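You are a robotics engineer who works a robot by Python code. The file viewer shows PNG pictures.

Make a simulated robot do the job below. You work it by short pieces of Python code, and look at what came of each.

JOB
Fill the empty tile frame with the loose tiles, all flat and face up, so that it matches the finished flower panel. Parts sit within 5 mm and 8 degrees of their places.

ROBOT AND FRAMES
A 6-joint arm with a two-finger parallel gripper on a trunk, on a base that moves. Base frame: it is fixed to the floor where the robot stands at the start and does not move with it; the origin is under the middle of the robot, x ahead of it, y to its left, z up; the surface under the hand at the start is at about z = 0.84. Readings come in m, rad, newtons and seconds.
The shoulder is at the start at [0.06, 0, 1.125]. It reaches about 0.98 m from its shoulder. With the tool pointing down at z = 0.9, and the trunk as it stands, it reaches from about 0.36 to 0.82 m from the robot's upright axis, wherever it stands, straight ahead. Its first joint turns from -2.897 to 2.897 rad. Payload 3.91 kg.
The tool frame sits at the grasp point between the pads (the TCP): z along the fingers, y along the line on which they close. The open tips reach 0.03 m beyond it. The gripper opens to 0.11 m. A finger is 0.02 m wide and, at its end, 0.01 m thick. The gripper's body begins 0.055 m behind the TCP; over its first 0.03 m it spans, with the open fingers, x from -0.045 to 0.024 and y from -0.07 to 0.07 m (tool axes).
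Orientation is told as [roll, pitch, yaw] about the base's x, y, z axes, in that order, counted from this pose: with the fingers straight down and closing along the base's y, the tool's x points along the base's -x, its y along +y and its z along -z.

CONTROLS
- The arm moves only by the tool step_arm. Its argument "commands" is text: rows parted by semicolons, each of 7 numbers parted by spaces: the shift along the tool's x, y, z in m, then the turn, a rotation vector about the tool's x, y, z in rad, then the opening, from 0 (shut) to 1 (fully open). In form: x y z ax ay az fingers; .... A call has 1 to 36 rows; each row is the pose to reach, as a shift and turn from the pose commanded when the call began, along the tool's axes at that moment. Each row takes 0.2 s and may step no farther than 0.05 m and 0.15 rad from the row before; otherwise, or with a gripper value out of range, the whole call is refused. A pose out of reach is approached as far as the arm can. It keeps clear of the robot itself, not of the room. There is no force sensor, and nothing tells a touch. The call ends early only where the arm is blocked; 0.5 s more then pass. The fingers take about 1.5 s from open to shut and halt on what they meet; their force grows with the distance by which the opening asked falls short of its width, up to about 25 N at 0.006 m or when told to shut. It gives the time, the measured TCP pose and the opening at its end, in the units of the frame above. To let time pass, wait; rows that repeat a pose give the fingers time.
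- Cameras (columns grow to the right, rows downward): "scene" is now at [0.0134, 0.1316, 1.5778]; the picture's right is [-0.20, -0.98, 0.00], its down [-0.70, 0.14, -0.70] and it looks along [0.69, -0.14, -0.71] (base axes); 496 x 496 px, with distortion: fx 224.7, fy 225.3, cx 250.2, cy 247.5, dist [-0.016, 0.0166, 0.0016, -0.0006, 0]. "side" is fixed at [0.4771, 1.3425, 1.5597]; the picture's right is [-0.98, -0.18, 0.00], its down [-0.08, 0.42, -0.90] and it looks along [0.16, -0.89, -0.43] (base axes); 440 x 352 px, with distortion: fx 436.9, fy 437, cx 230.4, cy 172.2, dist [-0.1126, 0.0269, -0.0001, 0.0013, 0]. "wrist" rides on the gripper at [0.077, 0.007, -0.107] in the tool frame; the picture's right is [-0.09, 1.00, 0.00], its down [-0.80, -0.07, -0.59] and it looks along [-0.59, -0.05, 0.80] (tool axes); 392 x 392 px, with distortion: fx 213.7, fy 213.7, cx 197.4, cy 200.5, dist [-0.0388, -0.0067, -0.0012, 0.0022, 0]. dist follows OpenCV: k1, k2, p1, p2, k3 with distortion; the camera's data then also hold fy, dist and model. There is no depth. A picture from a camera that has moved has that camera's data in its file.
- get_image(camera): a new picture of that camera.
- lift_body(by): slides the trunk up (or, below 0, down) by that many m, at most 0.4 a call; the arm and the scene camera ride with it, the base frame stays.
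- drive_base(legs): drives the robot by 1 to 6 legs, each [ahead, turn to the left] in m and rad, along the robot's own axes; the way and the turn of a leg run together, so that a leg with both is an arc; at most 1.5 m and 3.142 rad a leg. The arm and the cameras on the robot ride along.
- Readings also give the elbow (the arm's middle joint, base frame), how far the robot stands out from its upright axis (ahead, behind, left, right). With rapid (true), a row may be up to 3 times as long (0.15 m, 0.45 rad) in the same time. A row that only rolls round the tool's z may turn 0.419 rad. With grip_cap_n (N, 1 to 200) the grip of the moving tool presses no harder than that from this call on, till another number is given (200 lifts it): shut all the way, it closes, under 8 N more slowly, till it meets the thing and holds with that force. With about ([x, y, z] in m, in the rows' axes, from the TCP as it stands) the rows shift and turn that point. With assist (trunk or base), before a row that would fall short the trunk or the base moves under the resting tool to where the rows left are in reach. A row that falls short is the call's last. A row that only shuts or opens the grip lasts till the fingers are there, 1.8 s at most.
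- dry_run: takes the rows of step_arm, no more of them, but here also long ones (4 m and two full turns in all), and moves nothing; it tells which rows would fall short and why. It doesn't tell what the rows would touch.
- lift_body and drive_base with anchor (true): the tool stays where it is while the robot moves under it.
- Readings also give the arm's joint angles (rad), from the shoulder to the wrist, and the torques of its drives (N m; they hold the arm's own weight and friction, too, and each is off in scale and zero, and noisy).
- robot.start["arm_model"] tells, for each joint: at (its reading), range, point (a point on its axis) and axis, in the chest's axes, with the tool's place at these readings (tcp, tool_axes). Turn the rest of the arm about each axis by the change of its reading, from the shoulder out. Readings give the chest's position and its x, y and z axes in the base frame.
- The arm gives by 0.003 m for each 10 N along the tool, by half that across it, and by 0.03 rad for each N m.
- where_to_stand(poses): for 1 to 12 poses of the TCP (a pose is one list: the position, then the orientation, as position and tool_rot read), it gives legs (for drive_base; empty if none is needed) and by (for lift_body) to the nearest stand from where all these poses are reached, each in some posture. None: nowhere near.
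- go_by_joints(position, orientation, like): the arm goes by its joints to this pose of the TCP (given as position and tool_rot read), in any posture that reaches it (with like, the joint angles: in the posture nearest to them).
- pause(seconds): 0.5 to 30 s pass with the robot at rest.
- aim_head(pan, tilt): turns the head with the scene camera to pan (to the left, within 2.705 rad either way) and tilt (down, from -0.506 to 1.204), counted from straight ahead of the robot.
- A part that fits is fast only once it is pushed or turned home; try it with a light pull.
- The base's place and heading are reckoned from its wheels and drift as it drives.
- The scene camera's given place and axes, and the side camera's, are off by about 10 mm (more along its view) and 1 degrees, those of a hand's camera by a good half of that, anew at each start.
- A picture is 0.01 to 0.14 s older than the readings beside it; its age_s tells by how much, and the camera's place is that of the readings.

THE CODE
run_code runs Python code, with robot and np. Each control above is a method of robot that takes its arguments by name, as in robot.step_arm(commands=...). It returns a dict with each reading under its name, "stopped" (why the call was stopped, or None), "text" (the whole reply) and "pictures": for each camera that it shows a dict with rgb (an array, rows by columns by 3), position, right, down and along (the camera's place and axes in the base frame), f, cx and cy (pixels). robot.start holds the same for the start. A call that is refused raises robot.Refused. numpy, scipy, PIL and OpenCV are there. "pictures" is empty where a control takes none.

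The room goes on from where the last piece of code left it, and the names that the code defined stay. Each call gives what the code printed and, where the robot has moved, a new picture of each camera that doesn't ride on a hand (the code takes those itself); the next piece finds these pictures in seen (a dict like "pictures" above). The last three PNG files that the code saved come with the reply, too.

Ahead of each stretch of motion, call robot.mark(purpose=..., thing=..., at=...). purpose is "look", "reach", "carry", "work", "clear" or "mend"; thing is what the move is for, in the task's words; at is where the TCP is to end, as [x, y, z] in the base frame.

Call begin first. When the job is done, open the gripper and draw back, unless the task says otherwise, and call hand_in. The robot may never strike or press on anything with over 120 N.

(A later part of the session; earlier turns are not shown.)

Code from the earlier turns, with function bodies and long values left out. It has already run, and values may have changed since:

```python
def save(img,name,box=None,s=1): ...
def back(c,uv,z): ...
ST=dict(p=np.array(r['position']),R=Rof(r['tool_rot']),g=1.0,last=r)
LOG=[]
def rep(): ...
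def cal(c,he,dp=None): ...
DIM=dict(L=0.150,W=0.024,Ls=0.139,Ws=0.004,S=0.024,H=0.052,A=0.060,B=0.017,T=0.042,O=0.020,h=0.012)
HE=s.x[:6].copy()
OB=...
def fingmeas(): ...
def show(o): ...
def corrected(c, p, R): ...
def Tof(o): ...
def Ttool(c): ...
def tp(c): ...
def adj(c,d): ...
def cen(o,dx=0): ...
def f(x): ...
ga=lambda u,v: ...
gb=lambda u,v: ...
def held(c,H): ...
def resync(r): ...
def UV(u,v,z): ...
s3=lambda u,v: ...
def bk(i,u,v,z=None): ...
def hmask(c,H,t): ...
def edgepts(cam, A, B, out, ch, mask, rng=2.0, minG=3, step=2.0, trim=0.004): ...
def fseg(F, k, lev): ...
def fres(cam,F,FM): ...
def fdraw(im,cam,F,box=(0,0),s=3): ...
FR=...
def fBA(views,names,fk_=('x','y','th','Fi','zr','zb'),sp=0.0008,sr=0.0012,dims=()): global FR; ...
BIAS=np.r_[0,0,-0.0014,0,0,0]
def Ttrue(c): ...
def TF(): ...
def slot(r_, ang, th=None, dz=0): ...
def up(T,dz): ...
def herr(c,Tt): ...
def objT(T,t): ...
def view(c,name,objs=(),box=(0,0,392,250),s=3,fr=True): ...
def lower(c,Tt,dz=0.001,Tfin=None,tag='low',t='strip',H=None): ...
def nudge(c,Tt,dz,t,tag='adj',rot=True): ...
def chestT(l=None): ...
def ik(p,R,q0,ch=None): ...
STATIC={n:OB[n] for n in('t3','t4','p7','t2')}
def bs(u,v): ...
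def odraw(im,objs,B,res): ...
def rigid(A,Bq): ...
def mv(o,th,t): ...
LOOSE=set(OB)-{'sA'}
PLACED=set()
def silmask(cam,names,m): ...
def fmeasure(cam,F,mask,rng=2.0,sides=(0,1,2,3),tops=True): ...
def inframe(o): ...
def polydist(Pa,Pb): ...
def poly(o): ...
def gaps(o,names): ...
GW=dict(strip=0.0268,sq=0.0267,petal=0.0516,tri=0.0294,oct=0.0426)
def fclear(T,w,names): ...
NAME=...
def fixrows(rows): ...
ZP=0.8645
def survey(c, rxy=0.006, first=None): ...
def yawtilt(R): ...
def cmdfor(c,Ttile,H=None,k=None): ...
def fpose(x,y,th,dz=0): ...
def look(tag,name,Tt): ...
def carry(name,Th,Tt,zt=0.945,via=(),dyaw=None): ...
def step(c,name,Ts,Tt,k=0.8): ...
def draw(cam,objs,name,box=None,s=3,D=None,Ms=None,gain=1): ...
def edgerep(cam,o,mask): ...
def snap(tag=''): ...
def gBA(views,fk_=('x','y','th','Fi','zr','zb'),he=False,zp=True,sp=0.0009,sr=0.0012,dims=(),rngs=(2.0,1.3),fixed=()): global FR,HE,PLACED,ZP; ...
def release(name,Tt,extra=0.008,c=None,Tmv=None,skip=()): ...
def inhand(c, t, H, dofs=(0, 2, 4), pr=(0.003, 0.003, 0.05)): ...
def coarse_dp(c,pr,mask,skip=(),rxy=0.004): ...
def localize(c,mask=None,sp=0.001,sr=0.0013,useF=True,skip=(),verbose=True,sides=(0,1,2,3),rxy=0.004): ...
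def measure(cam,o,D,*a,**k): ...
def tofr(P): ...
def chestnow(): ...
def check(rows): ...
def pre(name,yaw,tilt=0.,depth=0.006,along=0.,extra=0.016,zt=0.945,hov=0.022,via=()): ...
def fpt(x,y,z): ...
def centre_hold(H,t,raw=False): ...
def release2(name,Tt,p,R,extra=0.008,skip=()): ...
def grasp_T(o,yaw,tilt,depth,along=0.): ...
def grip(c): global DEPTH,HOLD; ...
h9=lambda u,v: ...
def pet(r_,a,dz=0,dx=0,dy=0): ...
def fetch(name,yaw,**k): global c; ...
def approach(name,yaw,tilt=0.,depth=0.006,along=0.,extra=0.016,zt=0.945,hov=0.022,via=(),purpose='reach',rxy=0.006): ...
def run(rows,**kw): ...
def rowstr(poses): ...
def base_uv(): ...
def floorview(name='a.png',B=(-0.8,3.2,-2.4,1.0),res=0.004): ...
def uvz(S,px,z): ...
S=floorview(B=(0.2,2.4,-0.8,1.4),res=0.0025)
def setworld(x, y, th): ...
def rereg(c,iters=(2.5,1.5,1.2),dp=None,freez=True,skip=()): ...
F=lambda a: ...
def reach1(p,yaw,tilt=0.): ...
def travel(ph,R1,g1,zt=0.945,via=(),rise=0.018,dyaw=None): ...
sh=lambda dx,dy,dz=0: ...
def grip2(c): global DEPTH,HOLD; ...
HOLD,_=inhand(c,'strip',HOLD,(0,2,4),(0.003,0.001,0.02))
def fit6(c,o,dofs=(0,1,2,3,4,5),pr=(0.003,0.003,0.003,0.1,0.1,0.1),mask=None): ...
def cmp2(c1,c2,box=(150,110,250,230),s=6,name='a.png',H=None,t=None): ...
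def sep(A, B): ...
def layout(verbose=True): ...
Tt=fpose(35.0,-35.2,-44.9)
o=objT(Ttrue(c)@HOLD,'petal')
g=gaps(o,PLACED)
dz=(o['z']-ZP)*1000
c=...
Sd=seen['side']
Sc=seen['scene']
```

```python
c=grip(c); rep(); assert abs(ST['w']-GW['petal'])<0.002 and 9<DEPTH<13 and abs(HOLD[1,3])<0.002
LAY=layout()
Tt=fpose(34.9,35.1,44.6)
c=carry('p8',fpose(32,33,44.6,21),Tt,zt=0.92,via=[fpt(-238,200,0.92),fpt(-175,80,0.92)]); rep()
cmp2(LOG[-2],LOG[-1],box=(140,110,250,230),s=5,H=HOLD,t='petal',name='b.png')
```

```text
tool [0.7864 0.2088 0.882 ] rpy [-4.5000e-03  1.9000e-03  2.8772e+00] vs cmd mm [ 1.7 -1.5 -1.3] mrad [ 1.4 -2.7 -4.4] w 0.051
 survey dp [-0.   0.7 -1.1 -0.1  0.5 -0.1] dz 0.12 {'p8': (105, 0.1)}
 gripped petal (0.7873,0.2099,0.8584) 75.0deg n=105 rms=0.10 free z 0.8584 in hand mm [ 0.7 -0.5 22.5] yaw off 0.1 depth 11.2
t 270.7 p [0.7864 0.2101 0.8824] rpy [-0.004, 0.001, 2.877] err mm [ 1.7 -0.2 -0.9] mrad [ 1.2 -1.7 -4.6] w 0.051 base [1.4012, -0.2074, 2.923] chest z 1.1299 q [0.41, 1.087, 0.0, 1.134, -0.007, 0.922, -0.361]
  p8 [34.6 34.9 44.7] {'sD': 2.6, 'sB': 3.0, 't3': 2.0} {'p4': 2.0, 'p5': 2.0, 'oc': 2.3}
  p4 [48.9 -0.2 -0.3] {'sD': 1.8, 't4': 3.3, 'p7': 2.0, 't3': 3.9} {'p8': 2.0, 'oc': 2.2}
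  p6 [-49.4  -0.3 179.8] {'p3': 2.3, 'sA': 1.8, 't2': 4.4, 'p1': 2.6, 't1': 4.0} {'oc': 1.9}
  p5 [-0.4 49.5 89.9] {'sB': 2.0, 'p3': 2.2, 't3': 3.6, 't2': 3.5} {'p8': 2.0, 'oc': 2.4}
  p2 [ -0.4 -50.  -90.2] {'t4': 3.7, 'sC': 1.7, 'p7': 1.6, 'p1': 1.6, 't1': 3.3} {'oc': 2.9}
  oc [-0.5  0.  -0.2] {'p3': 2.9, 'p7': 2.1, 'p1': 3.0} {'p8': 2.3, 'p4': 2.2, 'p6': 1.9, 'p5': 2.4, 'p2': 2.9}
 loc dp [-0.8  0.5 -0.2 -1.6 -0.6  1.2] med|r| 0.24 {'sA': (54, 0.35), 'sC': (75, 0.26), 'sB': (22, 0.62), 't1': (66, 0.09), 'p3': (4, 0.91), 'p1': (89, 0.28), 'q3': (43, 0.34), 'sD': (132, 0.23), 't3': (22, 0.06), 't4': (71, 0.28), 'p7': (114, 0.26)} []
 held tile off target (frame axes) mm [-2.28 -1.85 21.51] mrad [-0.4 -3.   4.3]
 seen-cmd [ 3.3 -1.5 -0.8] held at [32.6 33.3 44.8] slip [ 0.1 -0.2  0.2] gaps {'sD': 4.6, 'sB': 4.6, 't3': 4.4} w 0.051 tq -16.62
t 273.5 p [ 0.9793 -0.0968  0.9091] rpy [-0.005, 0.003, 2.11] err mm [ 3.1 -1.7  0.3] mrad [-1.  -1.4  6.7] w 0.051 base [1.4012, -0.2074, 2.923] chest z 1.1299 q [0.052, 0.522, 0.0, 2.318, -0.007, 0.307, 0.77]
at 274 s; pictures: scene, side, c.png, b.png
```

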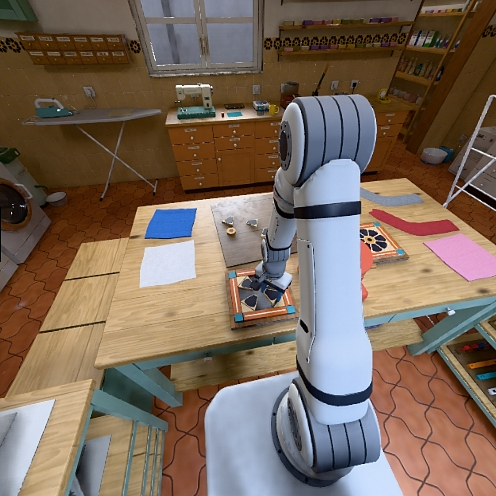

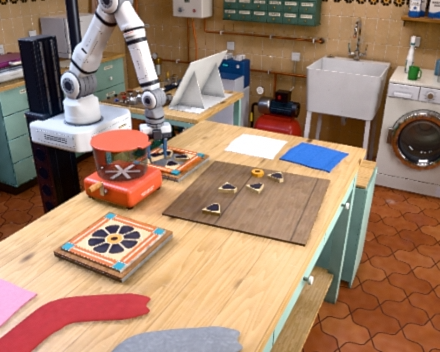

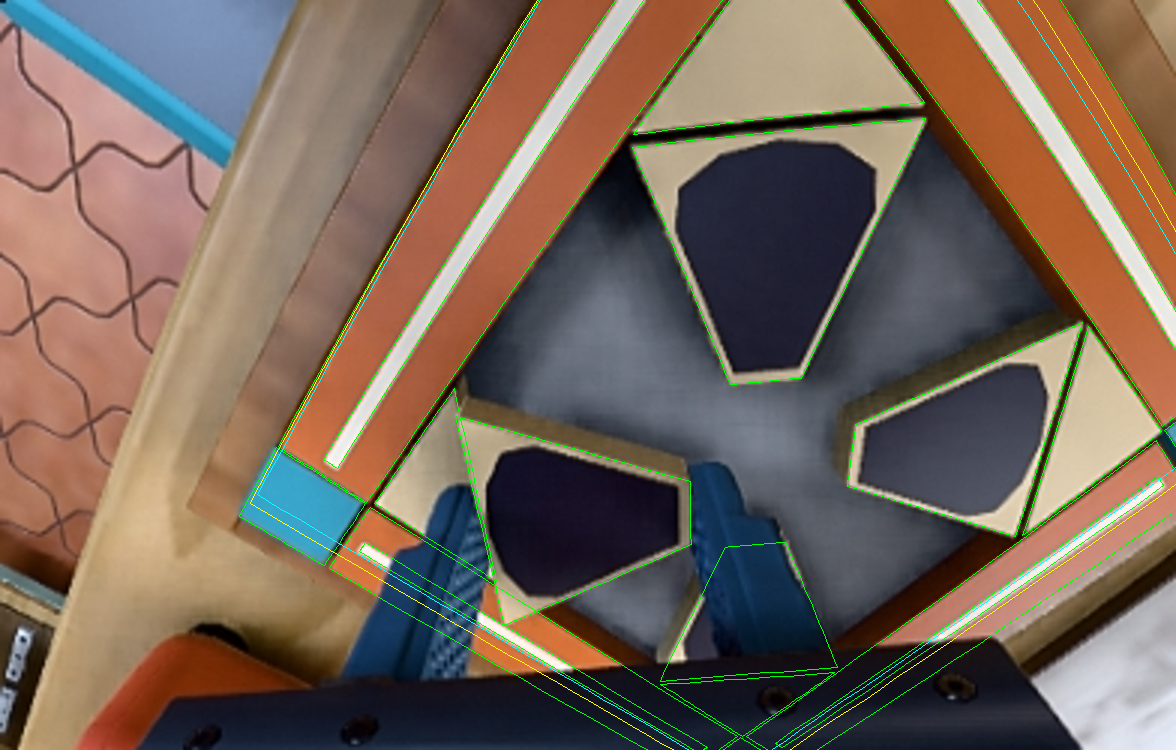

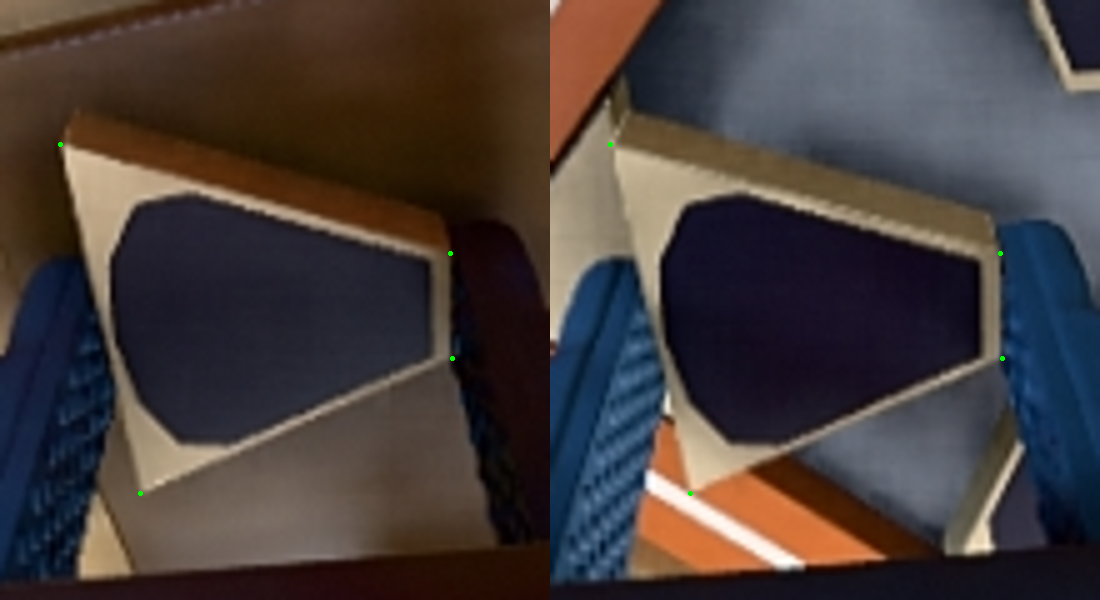

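```python
def ok_release(c,name,Tt,tol=0.9,gmin=0.9):
    o=objT(Ttrue(c)@HOLD,OB[name]['t']); g=gaps(o,PLACED); dz=(o['z']-ZP)*1000; e=np.hypot(*(np.array(inframe(o)[:2])-inframe(objT(Tt,o['t']))[:2]))
    print(' check: min gap',min(g.values()),'dz',round(dz,1),'off',round(e,1)); return min(g.values())>gmin and dz<13.2 and e<tol
c=step(c,'p8',[fpose(34.5,34.7,44.6,17),fpose(34.8,35.0,44.6,12.0)],Tt,k=0.7); rep()
if ok_release(c,'p8',Tt): c=release2('p8',Tt,None,ST['R'])
```

```text
loc dp [-0.8  0.2 -1.5 -2.1 -0.  -2.2] med|r| 0.27 {'sA': (37, 0.41), 'sC': (61, 0.28), 'sB': (17, 0.91), 't1': (56, 0.13), 'p1': (93, 0.25), 'q3': (44, 0.35), 'sD': (136, 0.24), 't3': (18, 0.08), 't4': (73, 0.38), 'p7': (121, 0.3)} []
 held tile off target (frame axes) mm [-0.29 -0.48 11.83] mrad [-1.  -2.7 -4.5]
 seen-cmd [ 2.8 -1.8 -1.1] held at [34.6 34.6 44.3] slip [ 0.1 -0.1  0.1] gaps {'sD': 2.7, 'sB': 3.2, 't3': 2.2} w 0.051 tq -16.69
t 274.3 p [ 0.9821 -0.0951  0.8999] rpy [-0.005, 0.004, 2.099] err mm [ 3.1 -1.2  0.4] mrad [-2.6 -3.9 -1.3] w 0.051 base [1.4012, -0.2074, 2.923] chest z 1.1299 q [0.056, 0.546, 0.0, 2.321, -0.007, 0.279, 0.775]
 check: min gap 2.2 dz 11.8 off 0.6
 loc dp [-0.7  0.  -1.5 -1.9  0.4 -2.4] med|r| 0.24 {'sA': (39, 0.47), 'sC': (59, 0.28), 'sB': (12, 0.23), 't1': (55, 0.11), 'p3': (4, 0.82), 'p1': (93, 0.25), 'q3': (44, 0.34), 'sD': (136, 0.23), 't3': (38, 0.06), 't4': (73, 0.34), 'p7': (121, 0.27)} []
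 released p8 petal (0.9830,-0.0960,0.8641) 29.9deg n=144 rms=0.20 in frame [34.9 34.8 43.9] target [34.9 35.1 44.6] gaps {'sD': 2.4, 'sB': 3.0, 't3': 1.6} free z 0.865 tq -17.1
at 275 s; pictures: scene, side, c.png
```

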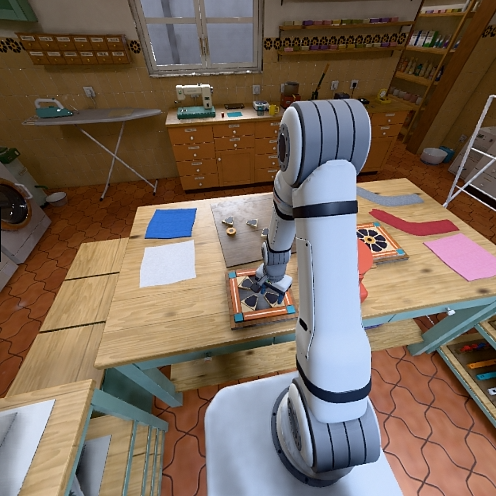

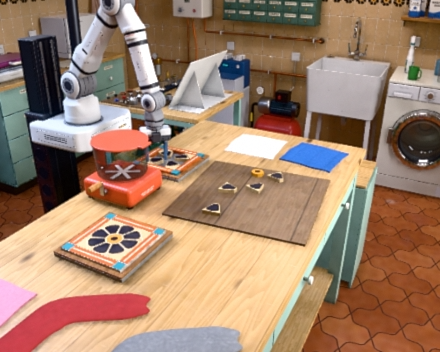

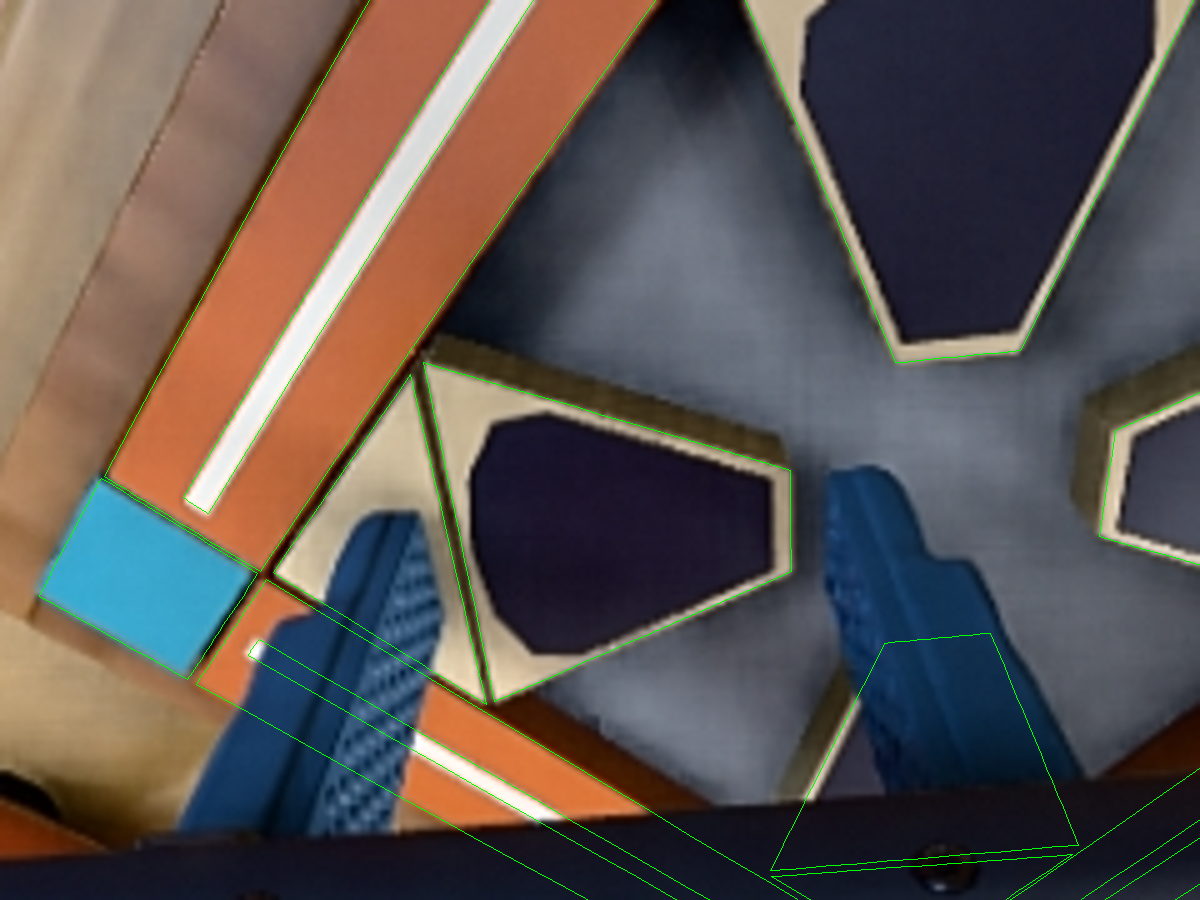

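```python
import copy,time
SAVE1=dict(OB=copy.deepcopy(OB),STATIC=copy.deepcopy(STATIC),FR=dict(FR),HE=HE.copy(),DIM=dict(DIM),ZP=ZP)
def refit(views,**k):
    global FR
    before={n:np.array(inframe(OB[n])) for n in PLACED}
    gBA(views,fk_=('x','y','th'),**k)
    ns=sorted(PLACED); th,t=rigid(np.array([before[n][:2] for n in ns])/1000,np.array([[OB[n]['x'],OB[n]['y']] for n in ns]))
    th=FR['th']+(th-FR['th']+np.pi)%(2*np.pi)-np.pi
    print('frame by tiles - frame by rim',((t-[FR['x'],FR['y']])*1000).round(2),round((th-FR['th'])*1000,1))
    FR.update(x=t[0],y=t[1],th=th)
    for n in ns: print(' ',n,np.round(inframe(OB[n]),1),'change',np.round(np.array(inframe(OB[n]))-before[n],1))
t0=time.time(); refit([79,85,88,91,94,96,99,101,104,107,110,112],he=True,dims=('W','H','A','B','T')); print(time.time()-t0)
```

```text
rms 0.172 HE [  2.2   1.6  -9.    5.6   0.6 -10.9] ZP 0.8643 {'x': 0.9472, 'y': -0.0962, 'th': -0.2546, 'Fi': 0.1042, 'Fo': 0.118, 'zr': 0.8558, 'zb': 0.8505} sd [ 0.27  3.71 14.67  2.12] {'W': np.float64(26.8), 'H': np.float64(51.91), 'A': np.float64(60.49), 'B': np.float64(17.53), 'T': np.float64(41.71)}
mean dp-prior [ 0.    0.01  0.08 -0.08  0.11 -0.01] sd [0.59 0.85 0.53 0.41 0.39 0.7 ]
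  p1 [ -35.2  -62.2 -134.4] {'sC': 1.5, 'sA': 3.1, 't1': 1.9, 'rimE': 2.3}
  p3 [-36.3   9.  135.8] {'sB': 2.6, 'sA': 2.3, 't2': 1.7}
  p7 [ 33.8 -60.4 -44.5] {'sD': 2.1, 't4': 2.1, 'sC': 2.7, 'rimE': 4.1}
  p8 [33.7  9.5 44.6] {'sD': 1.9, 'sB': 2.6, 't3': 1.3}
  q1 [-90.3  63.8 -89.4] {'sB': 1.5, 'sA': 1.6, 't2': 1.0, 'rimS': 0.4}
  q3 [89.4 65.8  0.7] {'sD': 0.5, 'sB': 1.7, 't3': 3.3, 'rimN': 1.3}
  q4 [  89.3 -114.1    0.5] {'sD': 2.8, 't4': 0.8, 'sC': 0.6, 'rimN': 1.4, 'rimE': -23.4}
  sA [-91.6 -26.2  90.3] {'sB': 3.9, 'q2': 3.1, 'q1': 1.6, 'p3': 2.3, 'sC': 4.4, 't2': 1.3, 'p1': 3.1, 't1': 1.6, 'rimS': -1.1, 'rimE': 3.1}
  sB [-0.6 65.   0.5] {'sD': 0.9, 'q1': 1.5, 'p3': 2.6, 'q3': 1.7, 'sA': 3.9, 't3': 1.5, 't2': 1.5, 'p8': 2.6}
  sC [   0.5 -116.5    0.5] {'sD': 4.6, 'q2': 0.6, 't4': 1.9, 'p7': 2.7, 'q4': 0.6, 'sA': 4.4, 'p1': 1.5, 't1': 0.6, 'rimE': -26.3}
  sD [ 88.8 -23.1  90.3] {'sB': 0.9, 't4': 0.9, 'sC': 4.6, 'q3': 0.5, 'p7': 2.1, 'q4': 2.8, 't3': 1.6, 'p8': 1.9, 'rimN': 1.6}
  t1 [ -65.4  -92.6 -133.9] {'q2': 0.9, 'sC': 0.6, 'sA': 1.6, 'p1': 1.9, 'rimE': 1.0}
  t2 [-66.7  39.1 135.2] {'sB': 1.5, 'q1': 1.0, 'p3': 1.7, 'sA': 1.3}
  t3 [63.  40.  45.1] {'sD': 1.6, 'sB': 1.5, 'q3': 3.3, 'p8': 1.3}
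  t4 [ 64.5 -90.3 -44.5] {'sD': 0.9, 'sC': 1.9, 'p7': 2.1, 'q4': 0.8, 'rimE': 3.3}
frame by tiles - frame by rim [ -7.02 -24.76] 10.9
  p1 [ -35.1  -36.1 -135.1] change [ 0.1  0.1 -0.1]
  p3 [-35.4  35.1 135.2] change [ 0.5 -0.2  0. ]
  p7 [ 34.  -35.  -45.1] change [-0.1  0.   0. ]
  p8 [34.6 34.9 43.9] change [-0.3  0.1  0. ]
  q1 [-88.8  90.5 -90.1] change [ 0.3 -0.1 -0.2]
  q2 [-88.8 -90.8  -0.3] change [ 0.7 -0.2  0. ]
  q3 [90.9 90.5  0. ] change [0.5 0.1 0.2]
  q4 [ 88.9 -89.4  -0.1] change [-0.2  0.2 -0.1]
  sA [-91.    0.6  89.6] change [-0.7  0.  -0.2]
  sB [ 1.  90.8 -0.1] change [ 0.4  0.1 -0. ]
  sC [  0.1 -90.8  -0.2] change [-0.2 -0.   0.1]
  sD [89.4  1.7 89.7] change [-0.3  0.1  0. ]
  t1 [ -65.6  -66.1 -134.5] change [-0.1 -0.1 -0. ]
  t2 [-65.4  65.5 134.6] change [ 0.2 -0.2  0.2]
  t3 [64.3 65.1 44.5] change [-0.4  0.1  0. ]
  t4 [ 64.3 -65.2 -45.1] change [-0.2  0.1 -0.6]
133.5999093055725
at 275 s; pictures: none, as the robot has not moved
```

```python
LAY=layout()
fetch('p4',OB['p4']['th']+np.pi/2,depth=0.0100,zt=0.92); assert 9<DEPTH<13 and abs(HOLD[1,3])<0.002
v=LAY['p4']; Tt=fpose(v[0]+0.2,v[1],v[2])
c=carry('p4',fpose(v[0]-1,v[1],v[2],20),Tt,zt=0.92); rep()
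cmp2(LOG[-2],LOG[-1],box=(140,110,250,230),s=5,H=HOLD,t='petal',name='b.png')
```

```text
p4 [48.7 -0.4 -0.3] {'sD': 1.4, 't4': 2.8, 'p7': 1.5, 't3': 3.8, 'p8': 1.5} {'oc': 1.9}
  p6 [-49.6  -0.3 180. ] {'p3': 2.0, 'sA': 1.9, 't2': 3.8, 'p1': 2.5, 't1': 3.7} {'oc': 1.8}
  p5 [-0.4 49.7 89.9] {'sB': 1.7, 'p3': 1.7, 't3': 2.9, 't2': 3.2, 'p8': 1.6} {'oc': 2.4}
  p2 [ -0.3 -49.9 -90.1] {'t4': 3.1, 'sC': 1.5, 'p7': 1.3, 'p1': 1.3, 't1': 3.2} {'oc': 2.7}
  oc [-0.5 -0.  -0.1] {'p3': 2.2, 'p7': 1.9, 'p1': 2.7, 'p8': 2.1} {'p4': 1.9, 'p6': 1.8, 'p5': 2.4, 'p2': 2.7}
 finger room [(80.8, 'p5'), (25.6, 'p5')]
tool [0.661  0.048  0.8997] rpy [3.0000e-04 0.0000e+00 1.2715e+00] vs cmd mm [ 1.8 -1.6 -4.4] mrad [0.1 0.3 0.4] w 0.0678
 survey dp [-0.2  0.9 -0.7  0.1 -1.3 -0.8] dz 0.32 {'p4': (141, 0.19), 'p5': (194, 0.18)}
 found petal (0.6614,0.0481,0.8584) -16.9deg n=141 rms=0.19 moved [-0.5  0.1  0.3]
tool [0.6621 0.0481 0.8819] rpy [-0.0017  0.0017  1.2784] vs cmd mm [ 2.9 -1.2 -3.4] mrad [-2.  -1.7  1.7] w 0.0508
 survey dp [-0.1  0.4 -0.7  0.1 -0.7  0.3] dz 0.36 {'p4': (109, 0.25), 'p5': (214, 0.17)}
 gripped petal (0.6618,0.0473,0.8584) -16.9deg n=109 rms=0.25 free z 0.859 in hand mm [ 1.2 -0.1 22.7] yaw off -0.2 depth 10.9
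 loc dp [ 0.1  0.4 -0.6 -1.6  0.9  1.2] med|r| 0.15 {'sA': (80, 0.24), 'q2': (5, 1.01), 'sC': (128, 0.18), 't1': (83, 0.13), 't2': (25, 0.12), 'p3': (45, 0.11), 'p1': (109, 0.07), 'q4': (65, 0.17), 'sD': (77, 0.24), 't3': (10, 0.29), 't4': (85, 0.17), 'p7': (105, 0.12), 'p8': (12, 0.07)} []
 held tile off target (frame axes) mm [-1.61  0.49 19.01] mrad [ 1.6 -4.6 -3.4]
 seen-cmd [ 2.3 -1.  -2.3] held at [47.3  0.1 -0.5] slip [-0.2 -0.2  0.1] gaps {'sD': 2.7, 't4': 4.1, 'p7': 1.3, 't3': 3.7, 'p8': 0.6} w 0.0508 tq -16.06
t 282.6 p [ 0.9868 -0.1297  0.9063] rpy [-0.007, 0.0, 1.322] err mm [ 2.9  0.3 -2. ] mrad [ 0.2 -4.8 -2.6] w 0.0508 base [1.4012, -0.2074, 2.923] chest z 1.1299 q [-0.035, 0.511, 0.0, 2.361, -0.002, 0.276, 1.639]
at 283 s; pictures: scene, side, a.png, c.png, b.png
```

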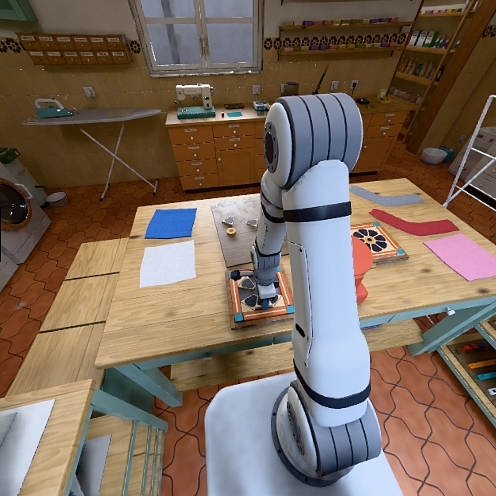

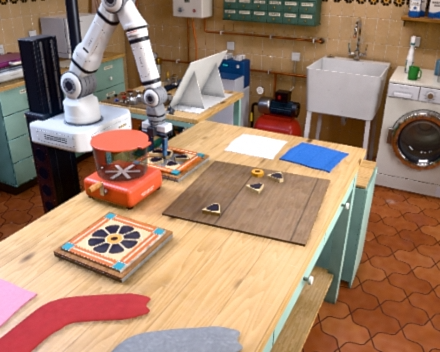

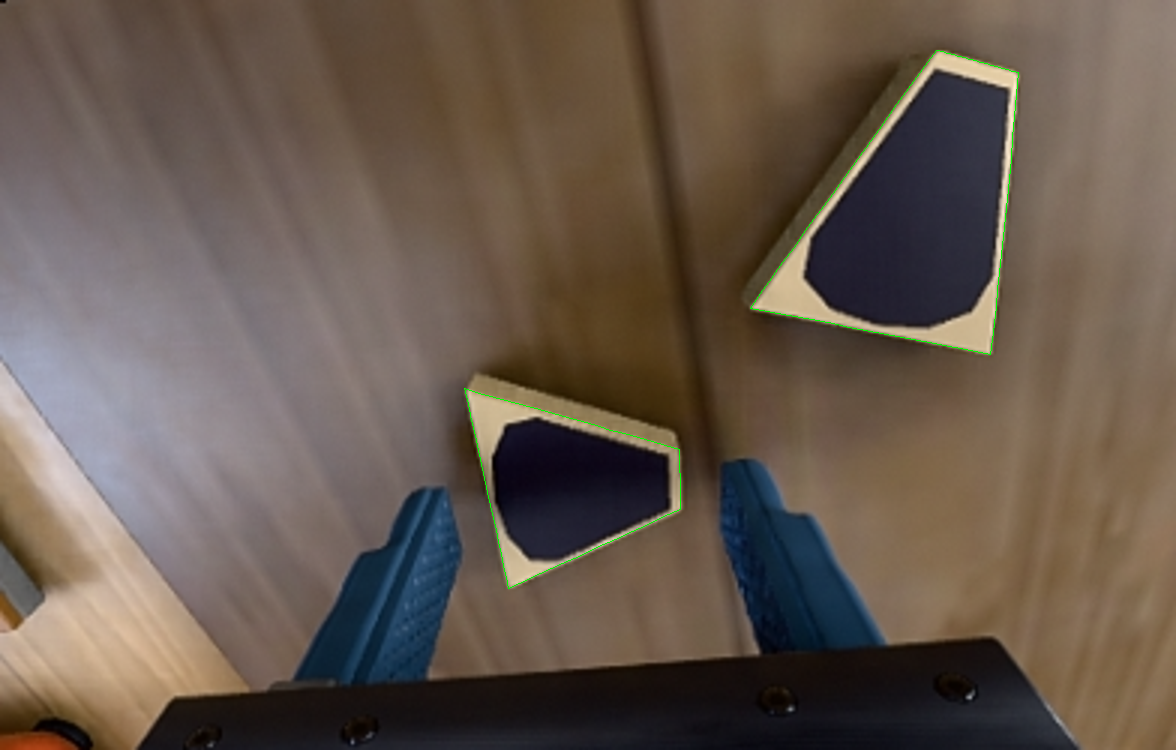

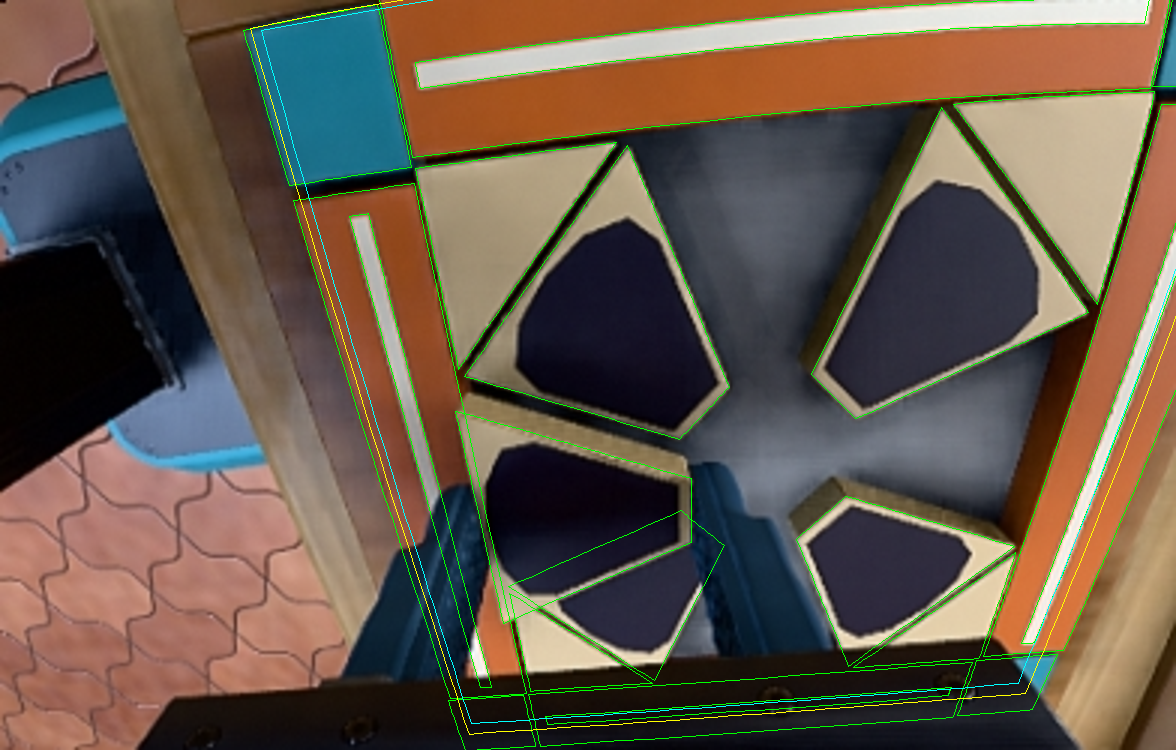

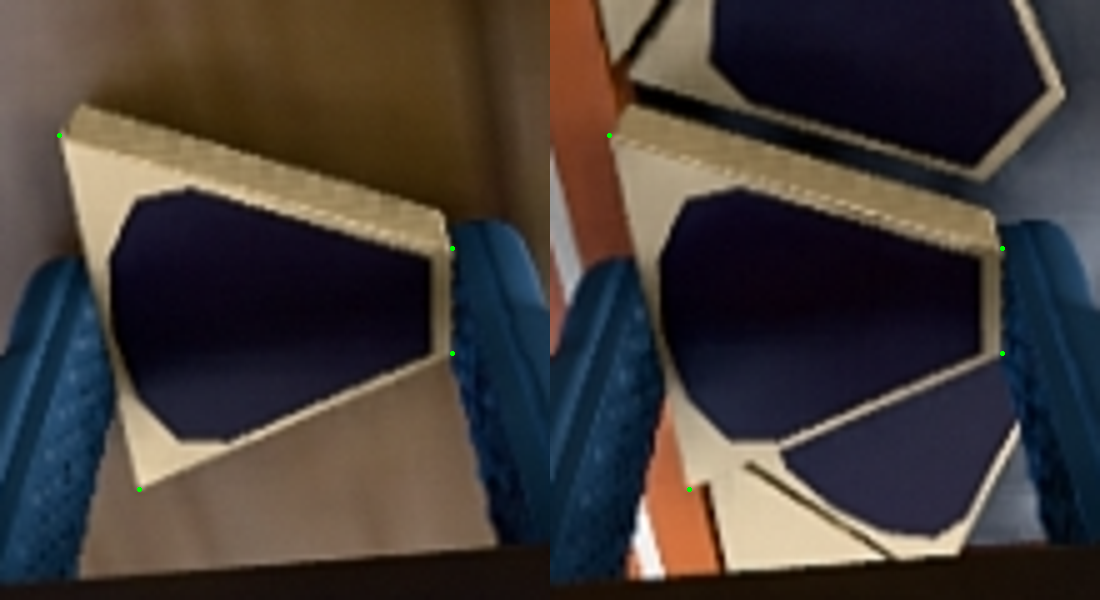

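```python
def atdz(T,dz): T=T.copy(); T[2,3]=ZP+dz/1000; return T
def lined(c,name,gmin=0.8):
    o=objT(Ttrue(c)@HOLD,OB[name]['t']); return min(gaps(o,PLACED).values())>gmin
Tt=fpose(48.8,-0.4,-0.3)
c=step(c,'p4',[atdz(Tt,17.5),atdz(Tt,15.5)],Tt,k=0.8); rep()
if lined(c,'p4'):
    c=step(c,'p4',[atdz(Tt,DEPTH+0.8)],Tt,k=1.0); rep()
```

```text
loc dp [-1.2 -0.7 -0.1 -1.1 -0.3  1.4] med|r| 0.15 {'sA': (72, 0.19), 'sC': (137, 0.18), 't1': (82, 0.15), 't2': (19, 0.14), 'p3': (42, 0.08), 'p1': (110, 0.08), 'q4': (70, 0.17), 'sD': (77, 0.28), 't3': (10, 0.26), 't4': (88, 0.21), 'p7': (77, 0.13), 'p8': (9, 0.1)} []
 held tile off target (frame axes) mm [-0.64 -1.06 15.27] mrad [-0.9 -0.2  2.5]
 seen-cmd [ 1.5 -2.  -2.3] held at [48.2 -1.5 -0.2] slip [-0.1 -0.2  0.1] gaps {'sD': 1.8, 't4': 2.4, 'p7': 0.4, 't3': 5.0, 'p8': 2.2} w 0.0508 tq -16.36
t 283.4 p [ 0.9869 -0.1327  0.904 ] rpy [-0.003, 0.0, 1.327] err mm [ 1.7 -1.9 -0.6] mrad [ 1.5 -4.8 -0.5] w 0.0508 base [1.4012, -0.2074, 2.923] chest z 1.1299 q [-0.037, 0.518, 0.0, 2.367, 0.01, 0.258, 1.621]
at 283 s; pictures: scene, side, c.png
```

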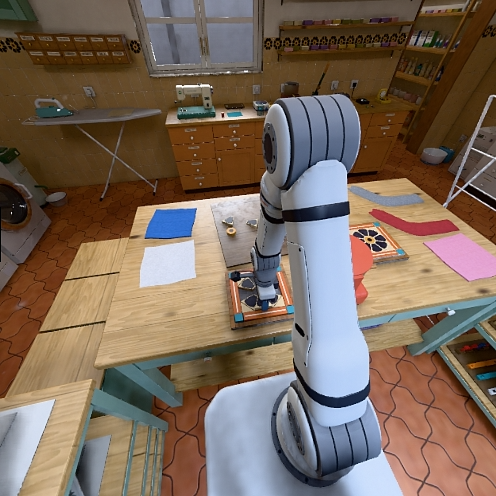

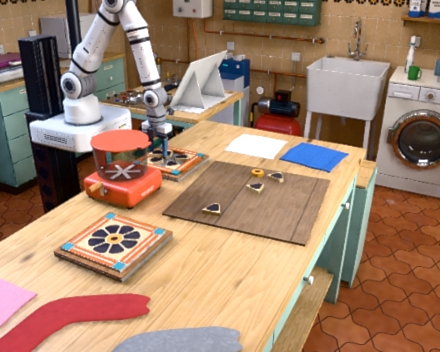

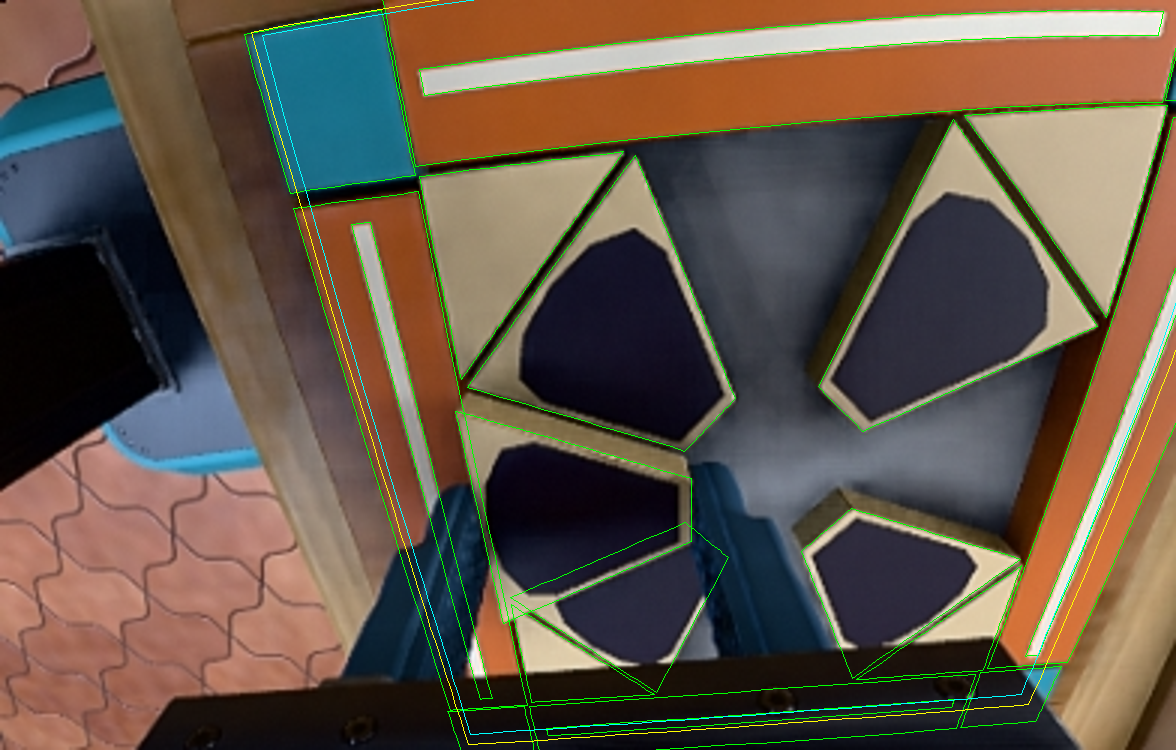

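```python
c=step(c,'p4',[atdz(Tt,15.3),atdz(Tt,15.0),atdz(Tt,DEPTH+0.9)],Tt,k=0.9); rep()
cmp2(LOG[-2],LOG[-1],box=(140,110,250,230),s=5,H=HOLD,t='petal',name='b.png')
```

```text
loc dp [-0.1  0.6 -1.1  0.6 -0.4  0.3] med|r| 0.16 {'sA': (67, 0.19), 'sC': (122, 0.17), 't1': (76, 0.15), 't2': (19, 0.15), 'p3': (44, 0.08), 'p1': (112, 0.07), 'q4': (61, 0.2), 'sD': (77, 0.25), 't3': (9, 0.26), 't4': (88, 0.2), 'p7': (79, 0.13), 'p8': (9, 0.07)} []
 held tile off target (frame axes) mm [-0.13  0.49 12.65] mrad [-2.2  0.3  1.8]
 seen-cmd [ 1.6 -1.4 -1.4] held at [48.7  0.1 -0.2] slip [-0.1 -0.2  0.2] gaps {'sD': 1.3, 't4': 3.7, 'p7': 2.0, 't3': 3.4, 'p8': 1.0} w 0.0508 tq -15.41
t 284.4 p [ 0.9875 -0.1303  0.9023] rpy [-0.002, 0.002, 1.327] err mm [ 1.5 -0.3  1.3] mrad [-1.1 -3.   2.1] w 0.0508 base [1.4012, -0.2074, 2.923] chest z 1.1299 q [-0.033, 0.527, 0.0, 2.368, 0.012, 0.25, 1.618]
at 284 s; pictures: scene, side, c.png, b.png
```

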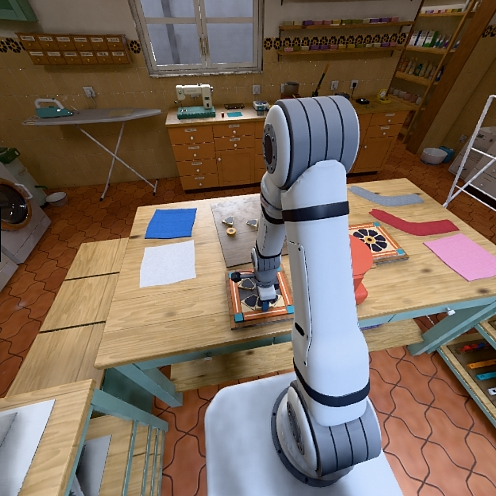

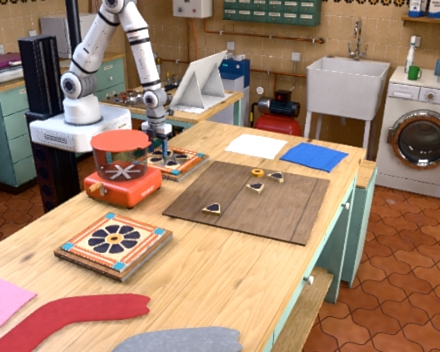

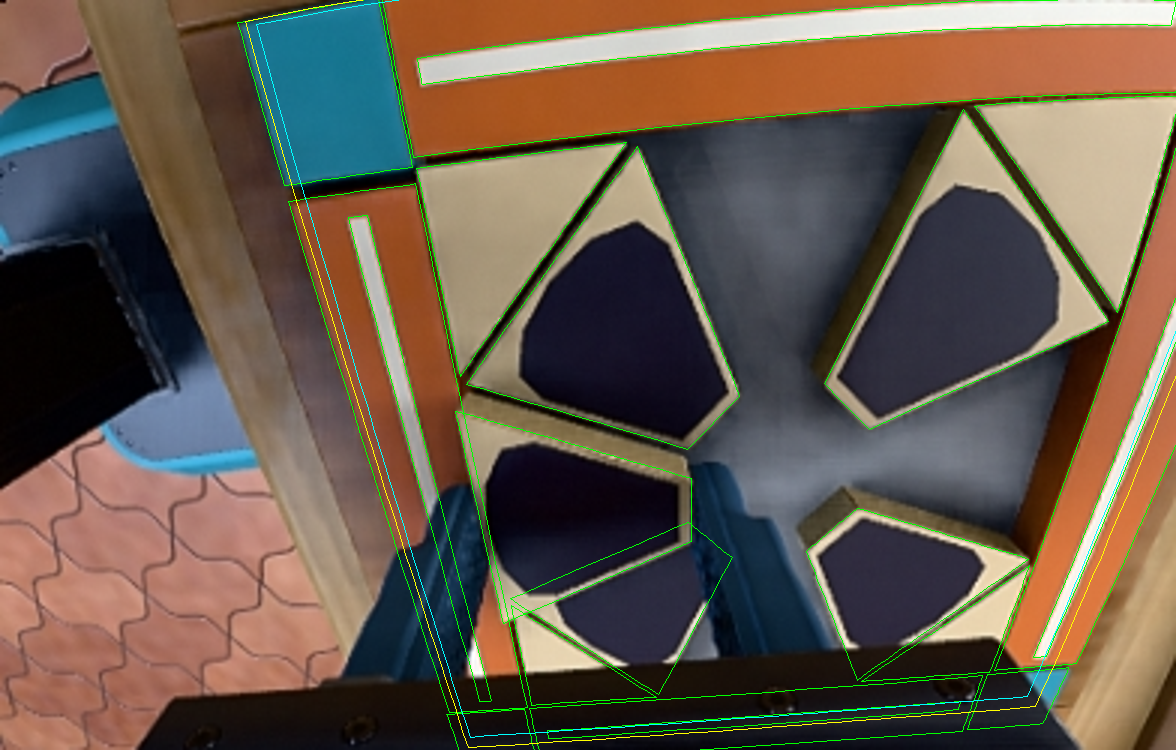

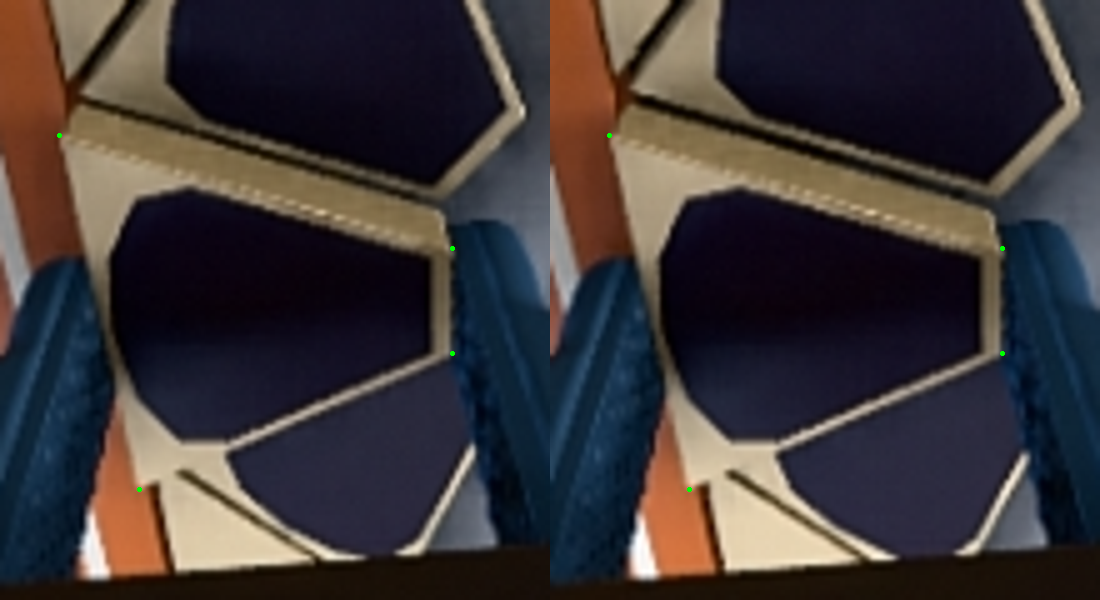

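```python
run([(sh(0,-0.4,-1.0),ST['R'],0.)]); c=look('stp','p4',Tt)
if ok_release(c,'p4',Tt,1.0,0.7) and (objT(Ttrue(c)@HOLD,'petal')['z']-ZP)<0.0125: c=release2('p4',Tt,None,ST['R'])
```

```text
loc dp [-0.7 -0.3 -1.5  0.4  0.5  0.8] med|r| 0.15 {'sA': (63, 0.22), 'sC': (127, 0.19), 't1': (72, 0.15), 't2': (17, 0.12), 'p3': (41, 0.07), 'p1': (112, 0.08), 'q4': (67, 0.16), 'sD': (77, 0.27), 't3': (9, 0.29), 't4': (89, 0.24), 'p7': (79, 0.12), 'p8': (7, 0.13)} []
 held tile off target (frame axes) mm [-0.   -0.48 10.9 ] mrad [-1.5  0.2  2.4]
 seen-cmd [ 1.6 -2.  -2.1] held at [48.8 -0.9 -0.2] slip [-0.1 -0.2  0.2] gaps {'sD': 1.2, 't4': 2.8, 'p7': 1.2, 't3': 4.4, 'p8': 1.9} w 0.0508 tq -16.5
 check: min gap 1.2 dz 10.9 off 0.5
 loc dp [-0.8 -0.  -1.4  0.1  0.5  0.6] med|r| 0.16 {'sA': (63, 0.16), 'sC': (125, 0.19), 't1': (74, 0.15), 't2': (17, 0.13), 'p3': (38, 0.08), 'p1': (112, 0.11), 'q4': (64, 0.19), 'sD': (91, 0.24), 't3': (14, 0.22), 't4': (90, 0.21), 'p7': (109, 0.15), 'p8': (40, 0.08)} []
 released p4 petal (0.9873,-0.1332,0.8643) -13.6deg n=145 rms=0.16 in frame [48.7 -0.5  0.4] target [48.8 -0.4 -0.3] gaps {'sD': 1.1, 't4': 3.4, 'p7': 1.2, 't3': 3.8, 'p8': 1.2} free z 0.8638 tq -16.81
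at 286 s; pictures: scene, side, c.png
```

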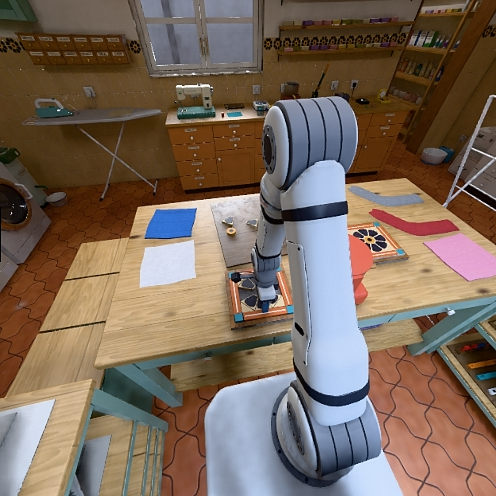

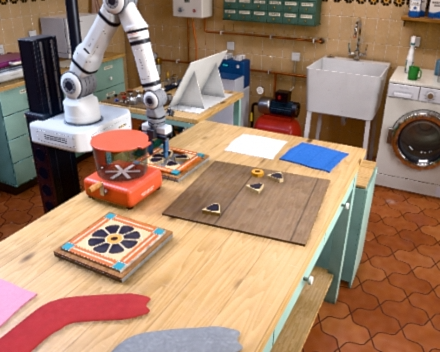

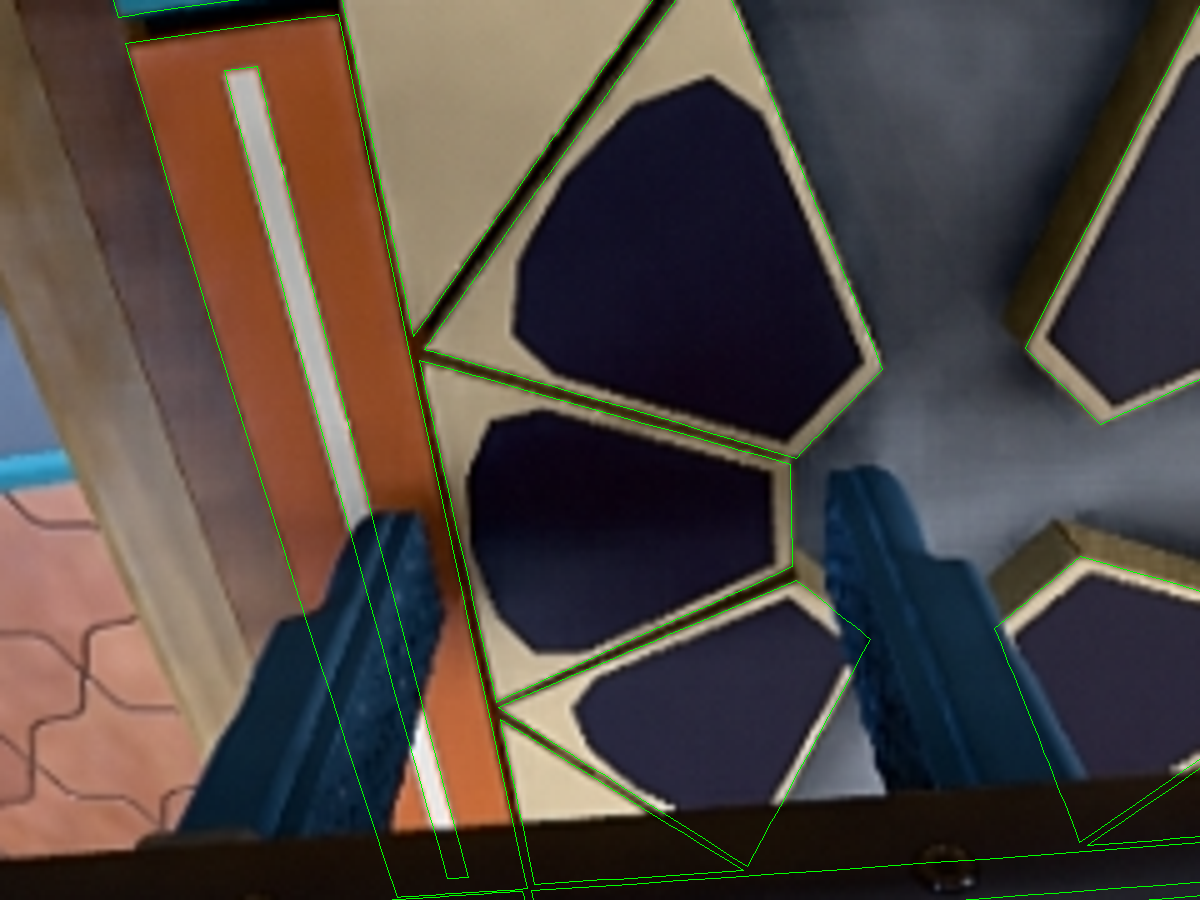

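```python
cq=LOG[76]; cam=cal(cq,HE,cq['dp'])
for z in (0.1,0.17,0.25):
    print('wrist',z,tofr(back(cam,np.array([[200/3,272/3],[400/3,239/3],[600/3,211/3]]),z)).tolist())
ca=LOG[72]; print(ca['tag']); cam=cal(ca,HE,BIAS)
for z in (0.1,0.17,0.25):
    print('arrive',z,tofr(back(cam,np.array([[300/2.5,319/2.5],[500/2.5,297/2.5]]),z)).tolist())
for z in (0.1,0.17,0.25):
    print('scene',z,tofr(back(S,np.array([[200,386.],[280,366.]]),z)).tolist())
save(S['rgb'],'a.png',(150,320,330,420),6)
l=ST['last']['robot x, y, heading']; print('robot in frame',tofr([l[0],l[1],0]),np.degrees(l[2]-FR['th']))
for n in sorted(LOOSE): print(n,np.round(inframe(OB[n]),1))
```

```text
wrist 0.1 [[0.091, 0.425, 0.1], [0.095, 0.148, 0.1], [0.098, -0.109, 0.1]]
wrist 0.17 [[0.098, 0.385, 0.17], [0.102, 0.13, 0.17], [0.104, -0.108, 0.17]]
wrist 0.25 [[0.105, 0.34, 0.25], [0.109, 0.108, 0.25], [0.111, -0.108, 0.25]]
arrive
arrive 0.1 [[0.073, 0.437, 0.1], [0.08, 0.016, 0.1]]
arrive 0.17 [[0.094, 0.41, 0.17], [0.1, 0.016, 0.17]]
arrive 0.25 [[0.117, 0.38, 0.25], [0.123, 0.015, 0.25]]
scene 0.1 [[0.096, -0.35, 0.1], [0.074, 0.127, 0.1]]
scene 0.17 [[0.113, -0.338, 0.17], [0.091, 0.116, 0.17]]
scene 0.25 [[0.131, -0.325, 0.25], [0.111, 0.103, 0.25]]
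robot in frame [[0.468 0.027 0.   ]] 181.43588241023292
oc [-351.5  -64.6   48.1]
p2 [-432.1  -62.6  -36.3]
p5 [-393.2   41.5   71.9]
p6 [-331.2  243.4   98.1]
at 286 s; pictures: a.png
```

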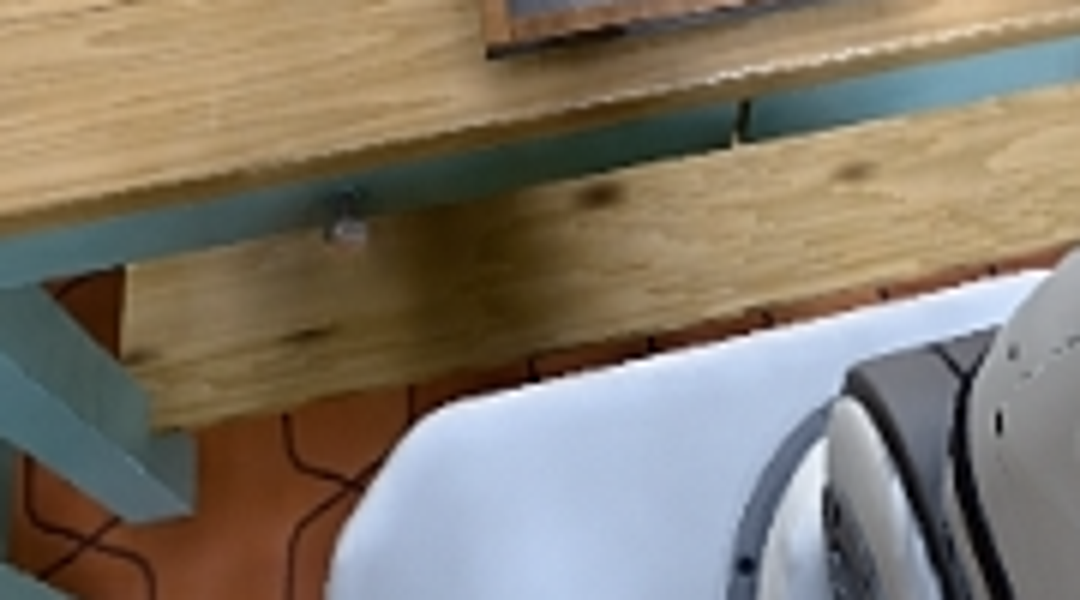

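```python
p=ST['p'].copy()
run(fixrows([(p+[0,0,0.018],ST['R'],ST['g']),(p+[0,0,0.04],ST['R'],ST['g']),(p+[0,0,0.045],ST['R'],ST['g'])]))
o=OB['p5']; robot.mark(purpose='reach',thing=NAME['petal'],at=[round(float(o['x']),4),round(float(o['y']),4),0.882])
e0=ST['pm']-ST['p']
r=robot.drive_base(legs=[[0.08,0.0]]); resync(r); print(r['stopped'],r['clock'],e0)
l=ST['last']['robot x, y, heading']; print('robot in frame',tofr([l[0],l[1],0]),np.degrees(l[2]-FR['th']))
c=snap('standB'); cam=localize(c,rxy=0.006); view(c,'a.png',[STATIC[n] for n in PLACED])
```

```text
None 288.2 [ 0.00269285 -0.00205786 -0.00102285]
robot in frame [[0.394 0.02  0.   ]] 181.55047396925906
 loc dp [-3.7  0.5  0.1 -0.7  1.6  0.4] med|r| 0.17 {'sA': (86, 0.33), 'q2': (42, 0.77), 'sC': (151, 0.12), 'sB': (13, 0.09), 't1': (72, 0.09), 't2': (25, 0.23), 'p3': (53, 0.12), 'p1': (89, 0.16), 'q4': (51, 0.17), 'sD': (103, 0.27), 't3': (7, 0.17), 't4': (65, 0.22), 'p7': (83, 0.12), 'p8': (17, 0.07), 'p4': (68, 0.14)} []
at 288 s; pictures: scene, side, a.png
```

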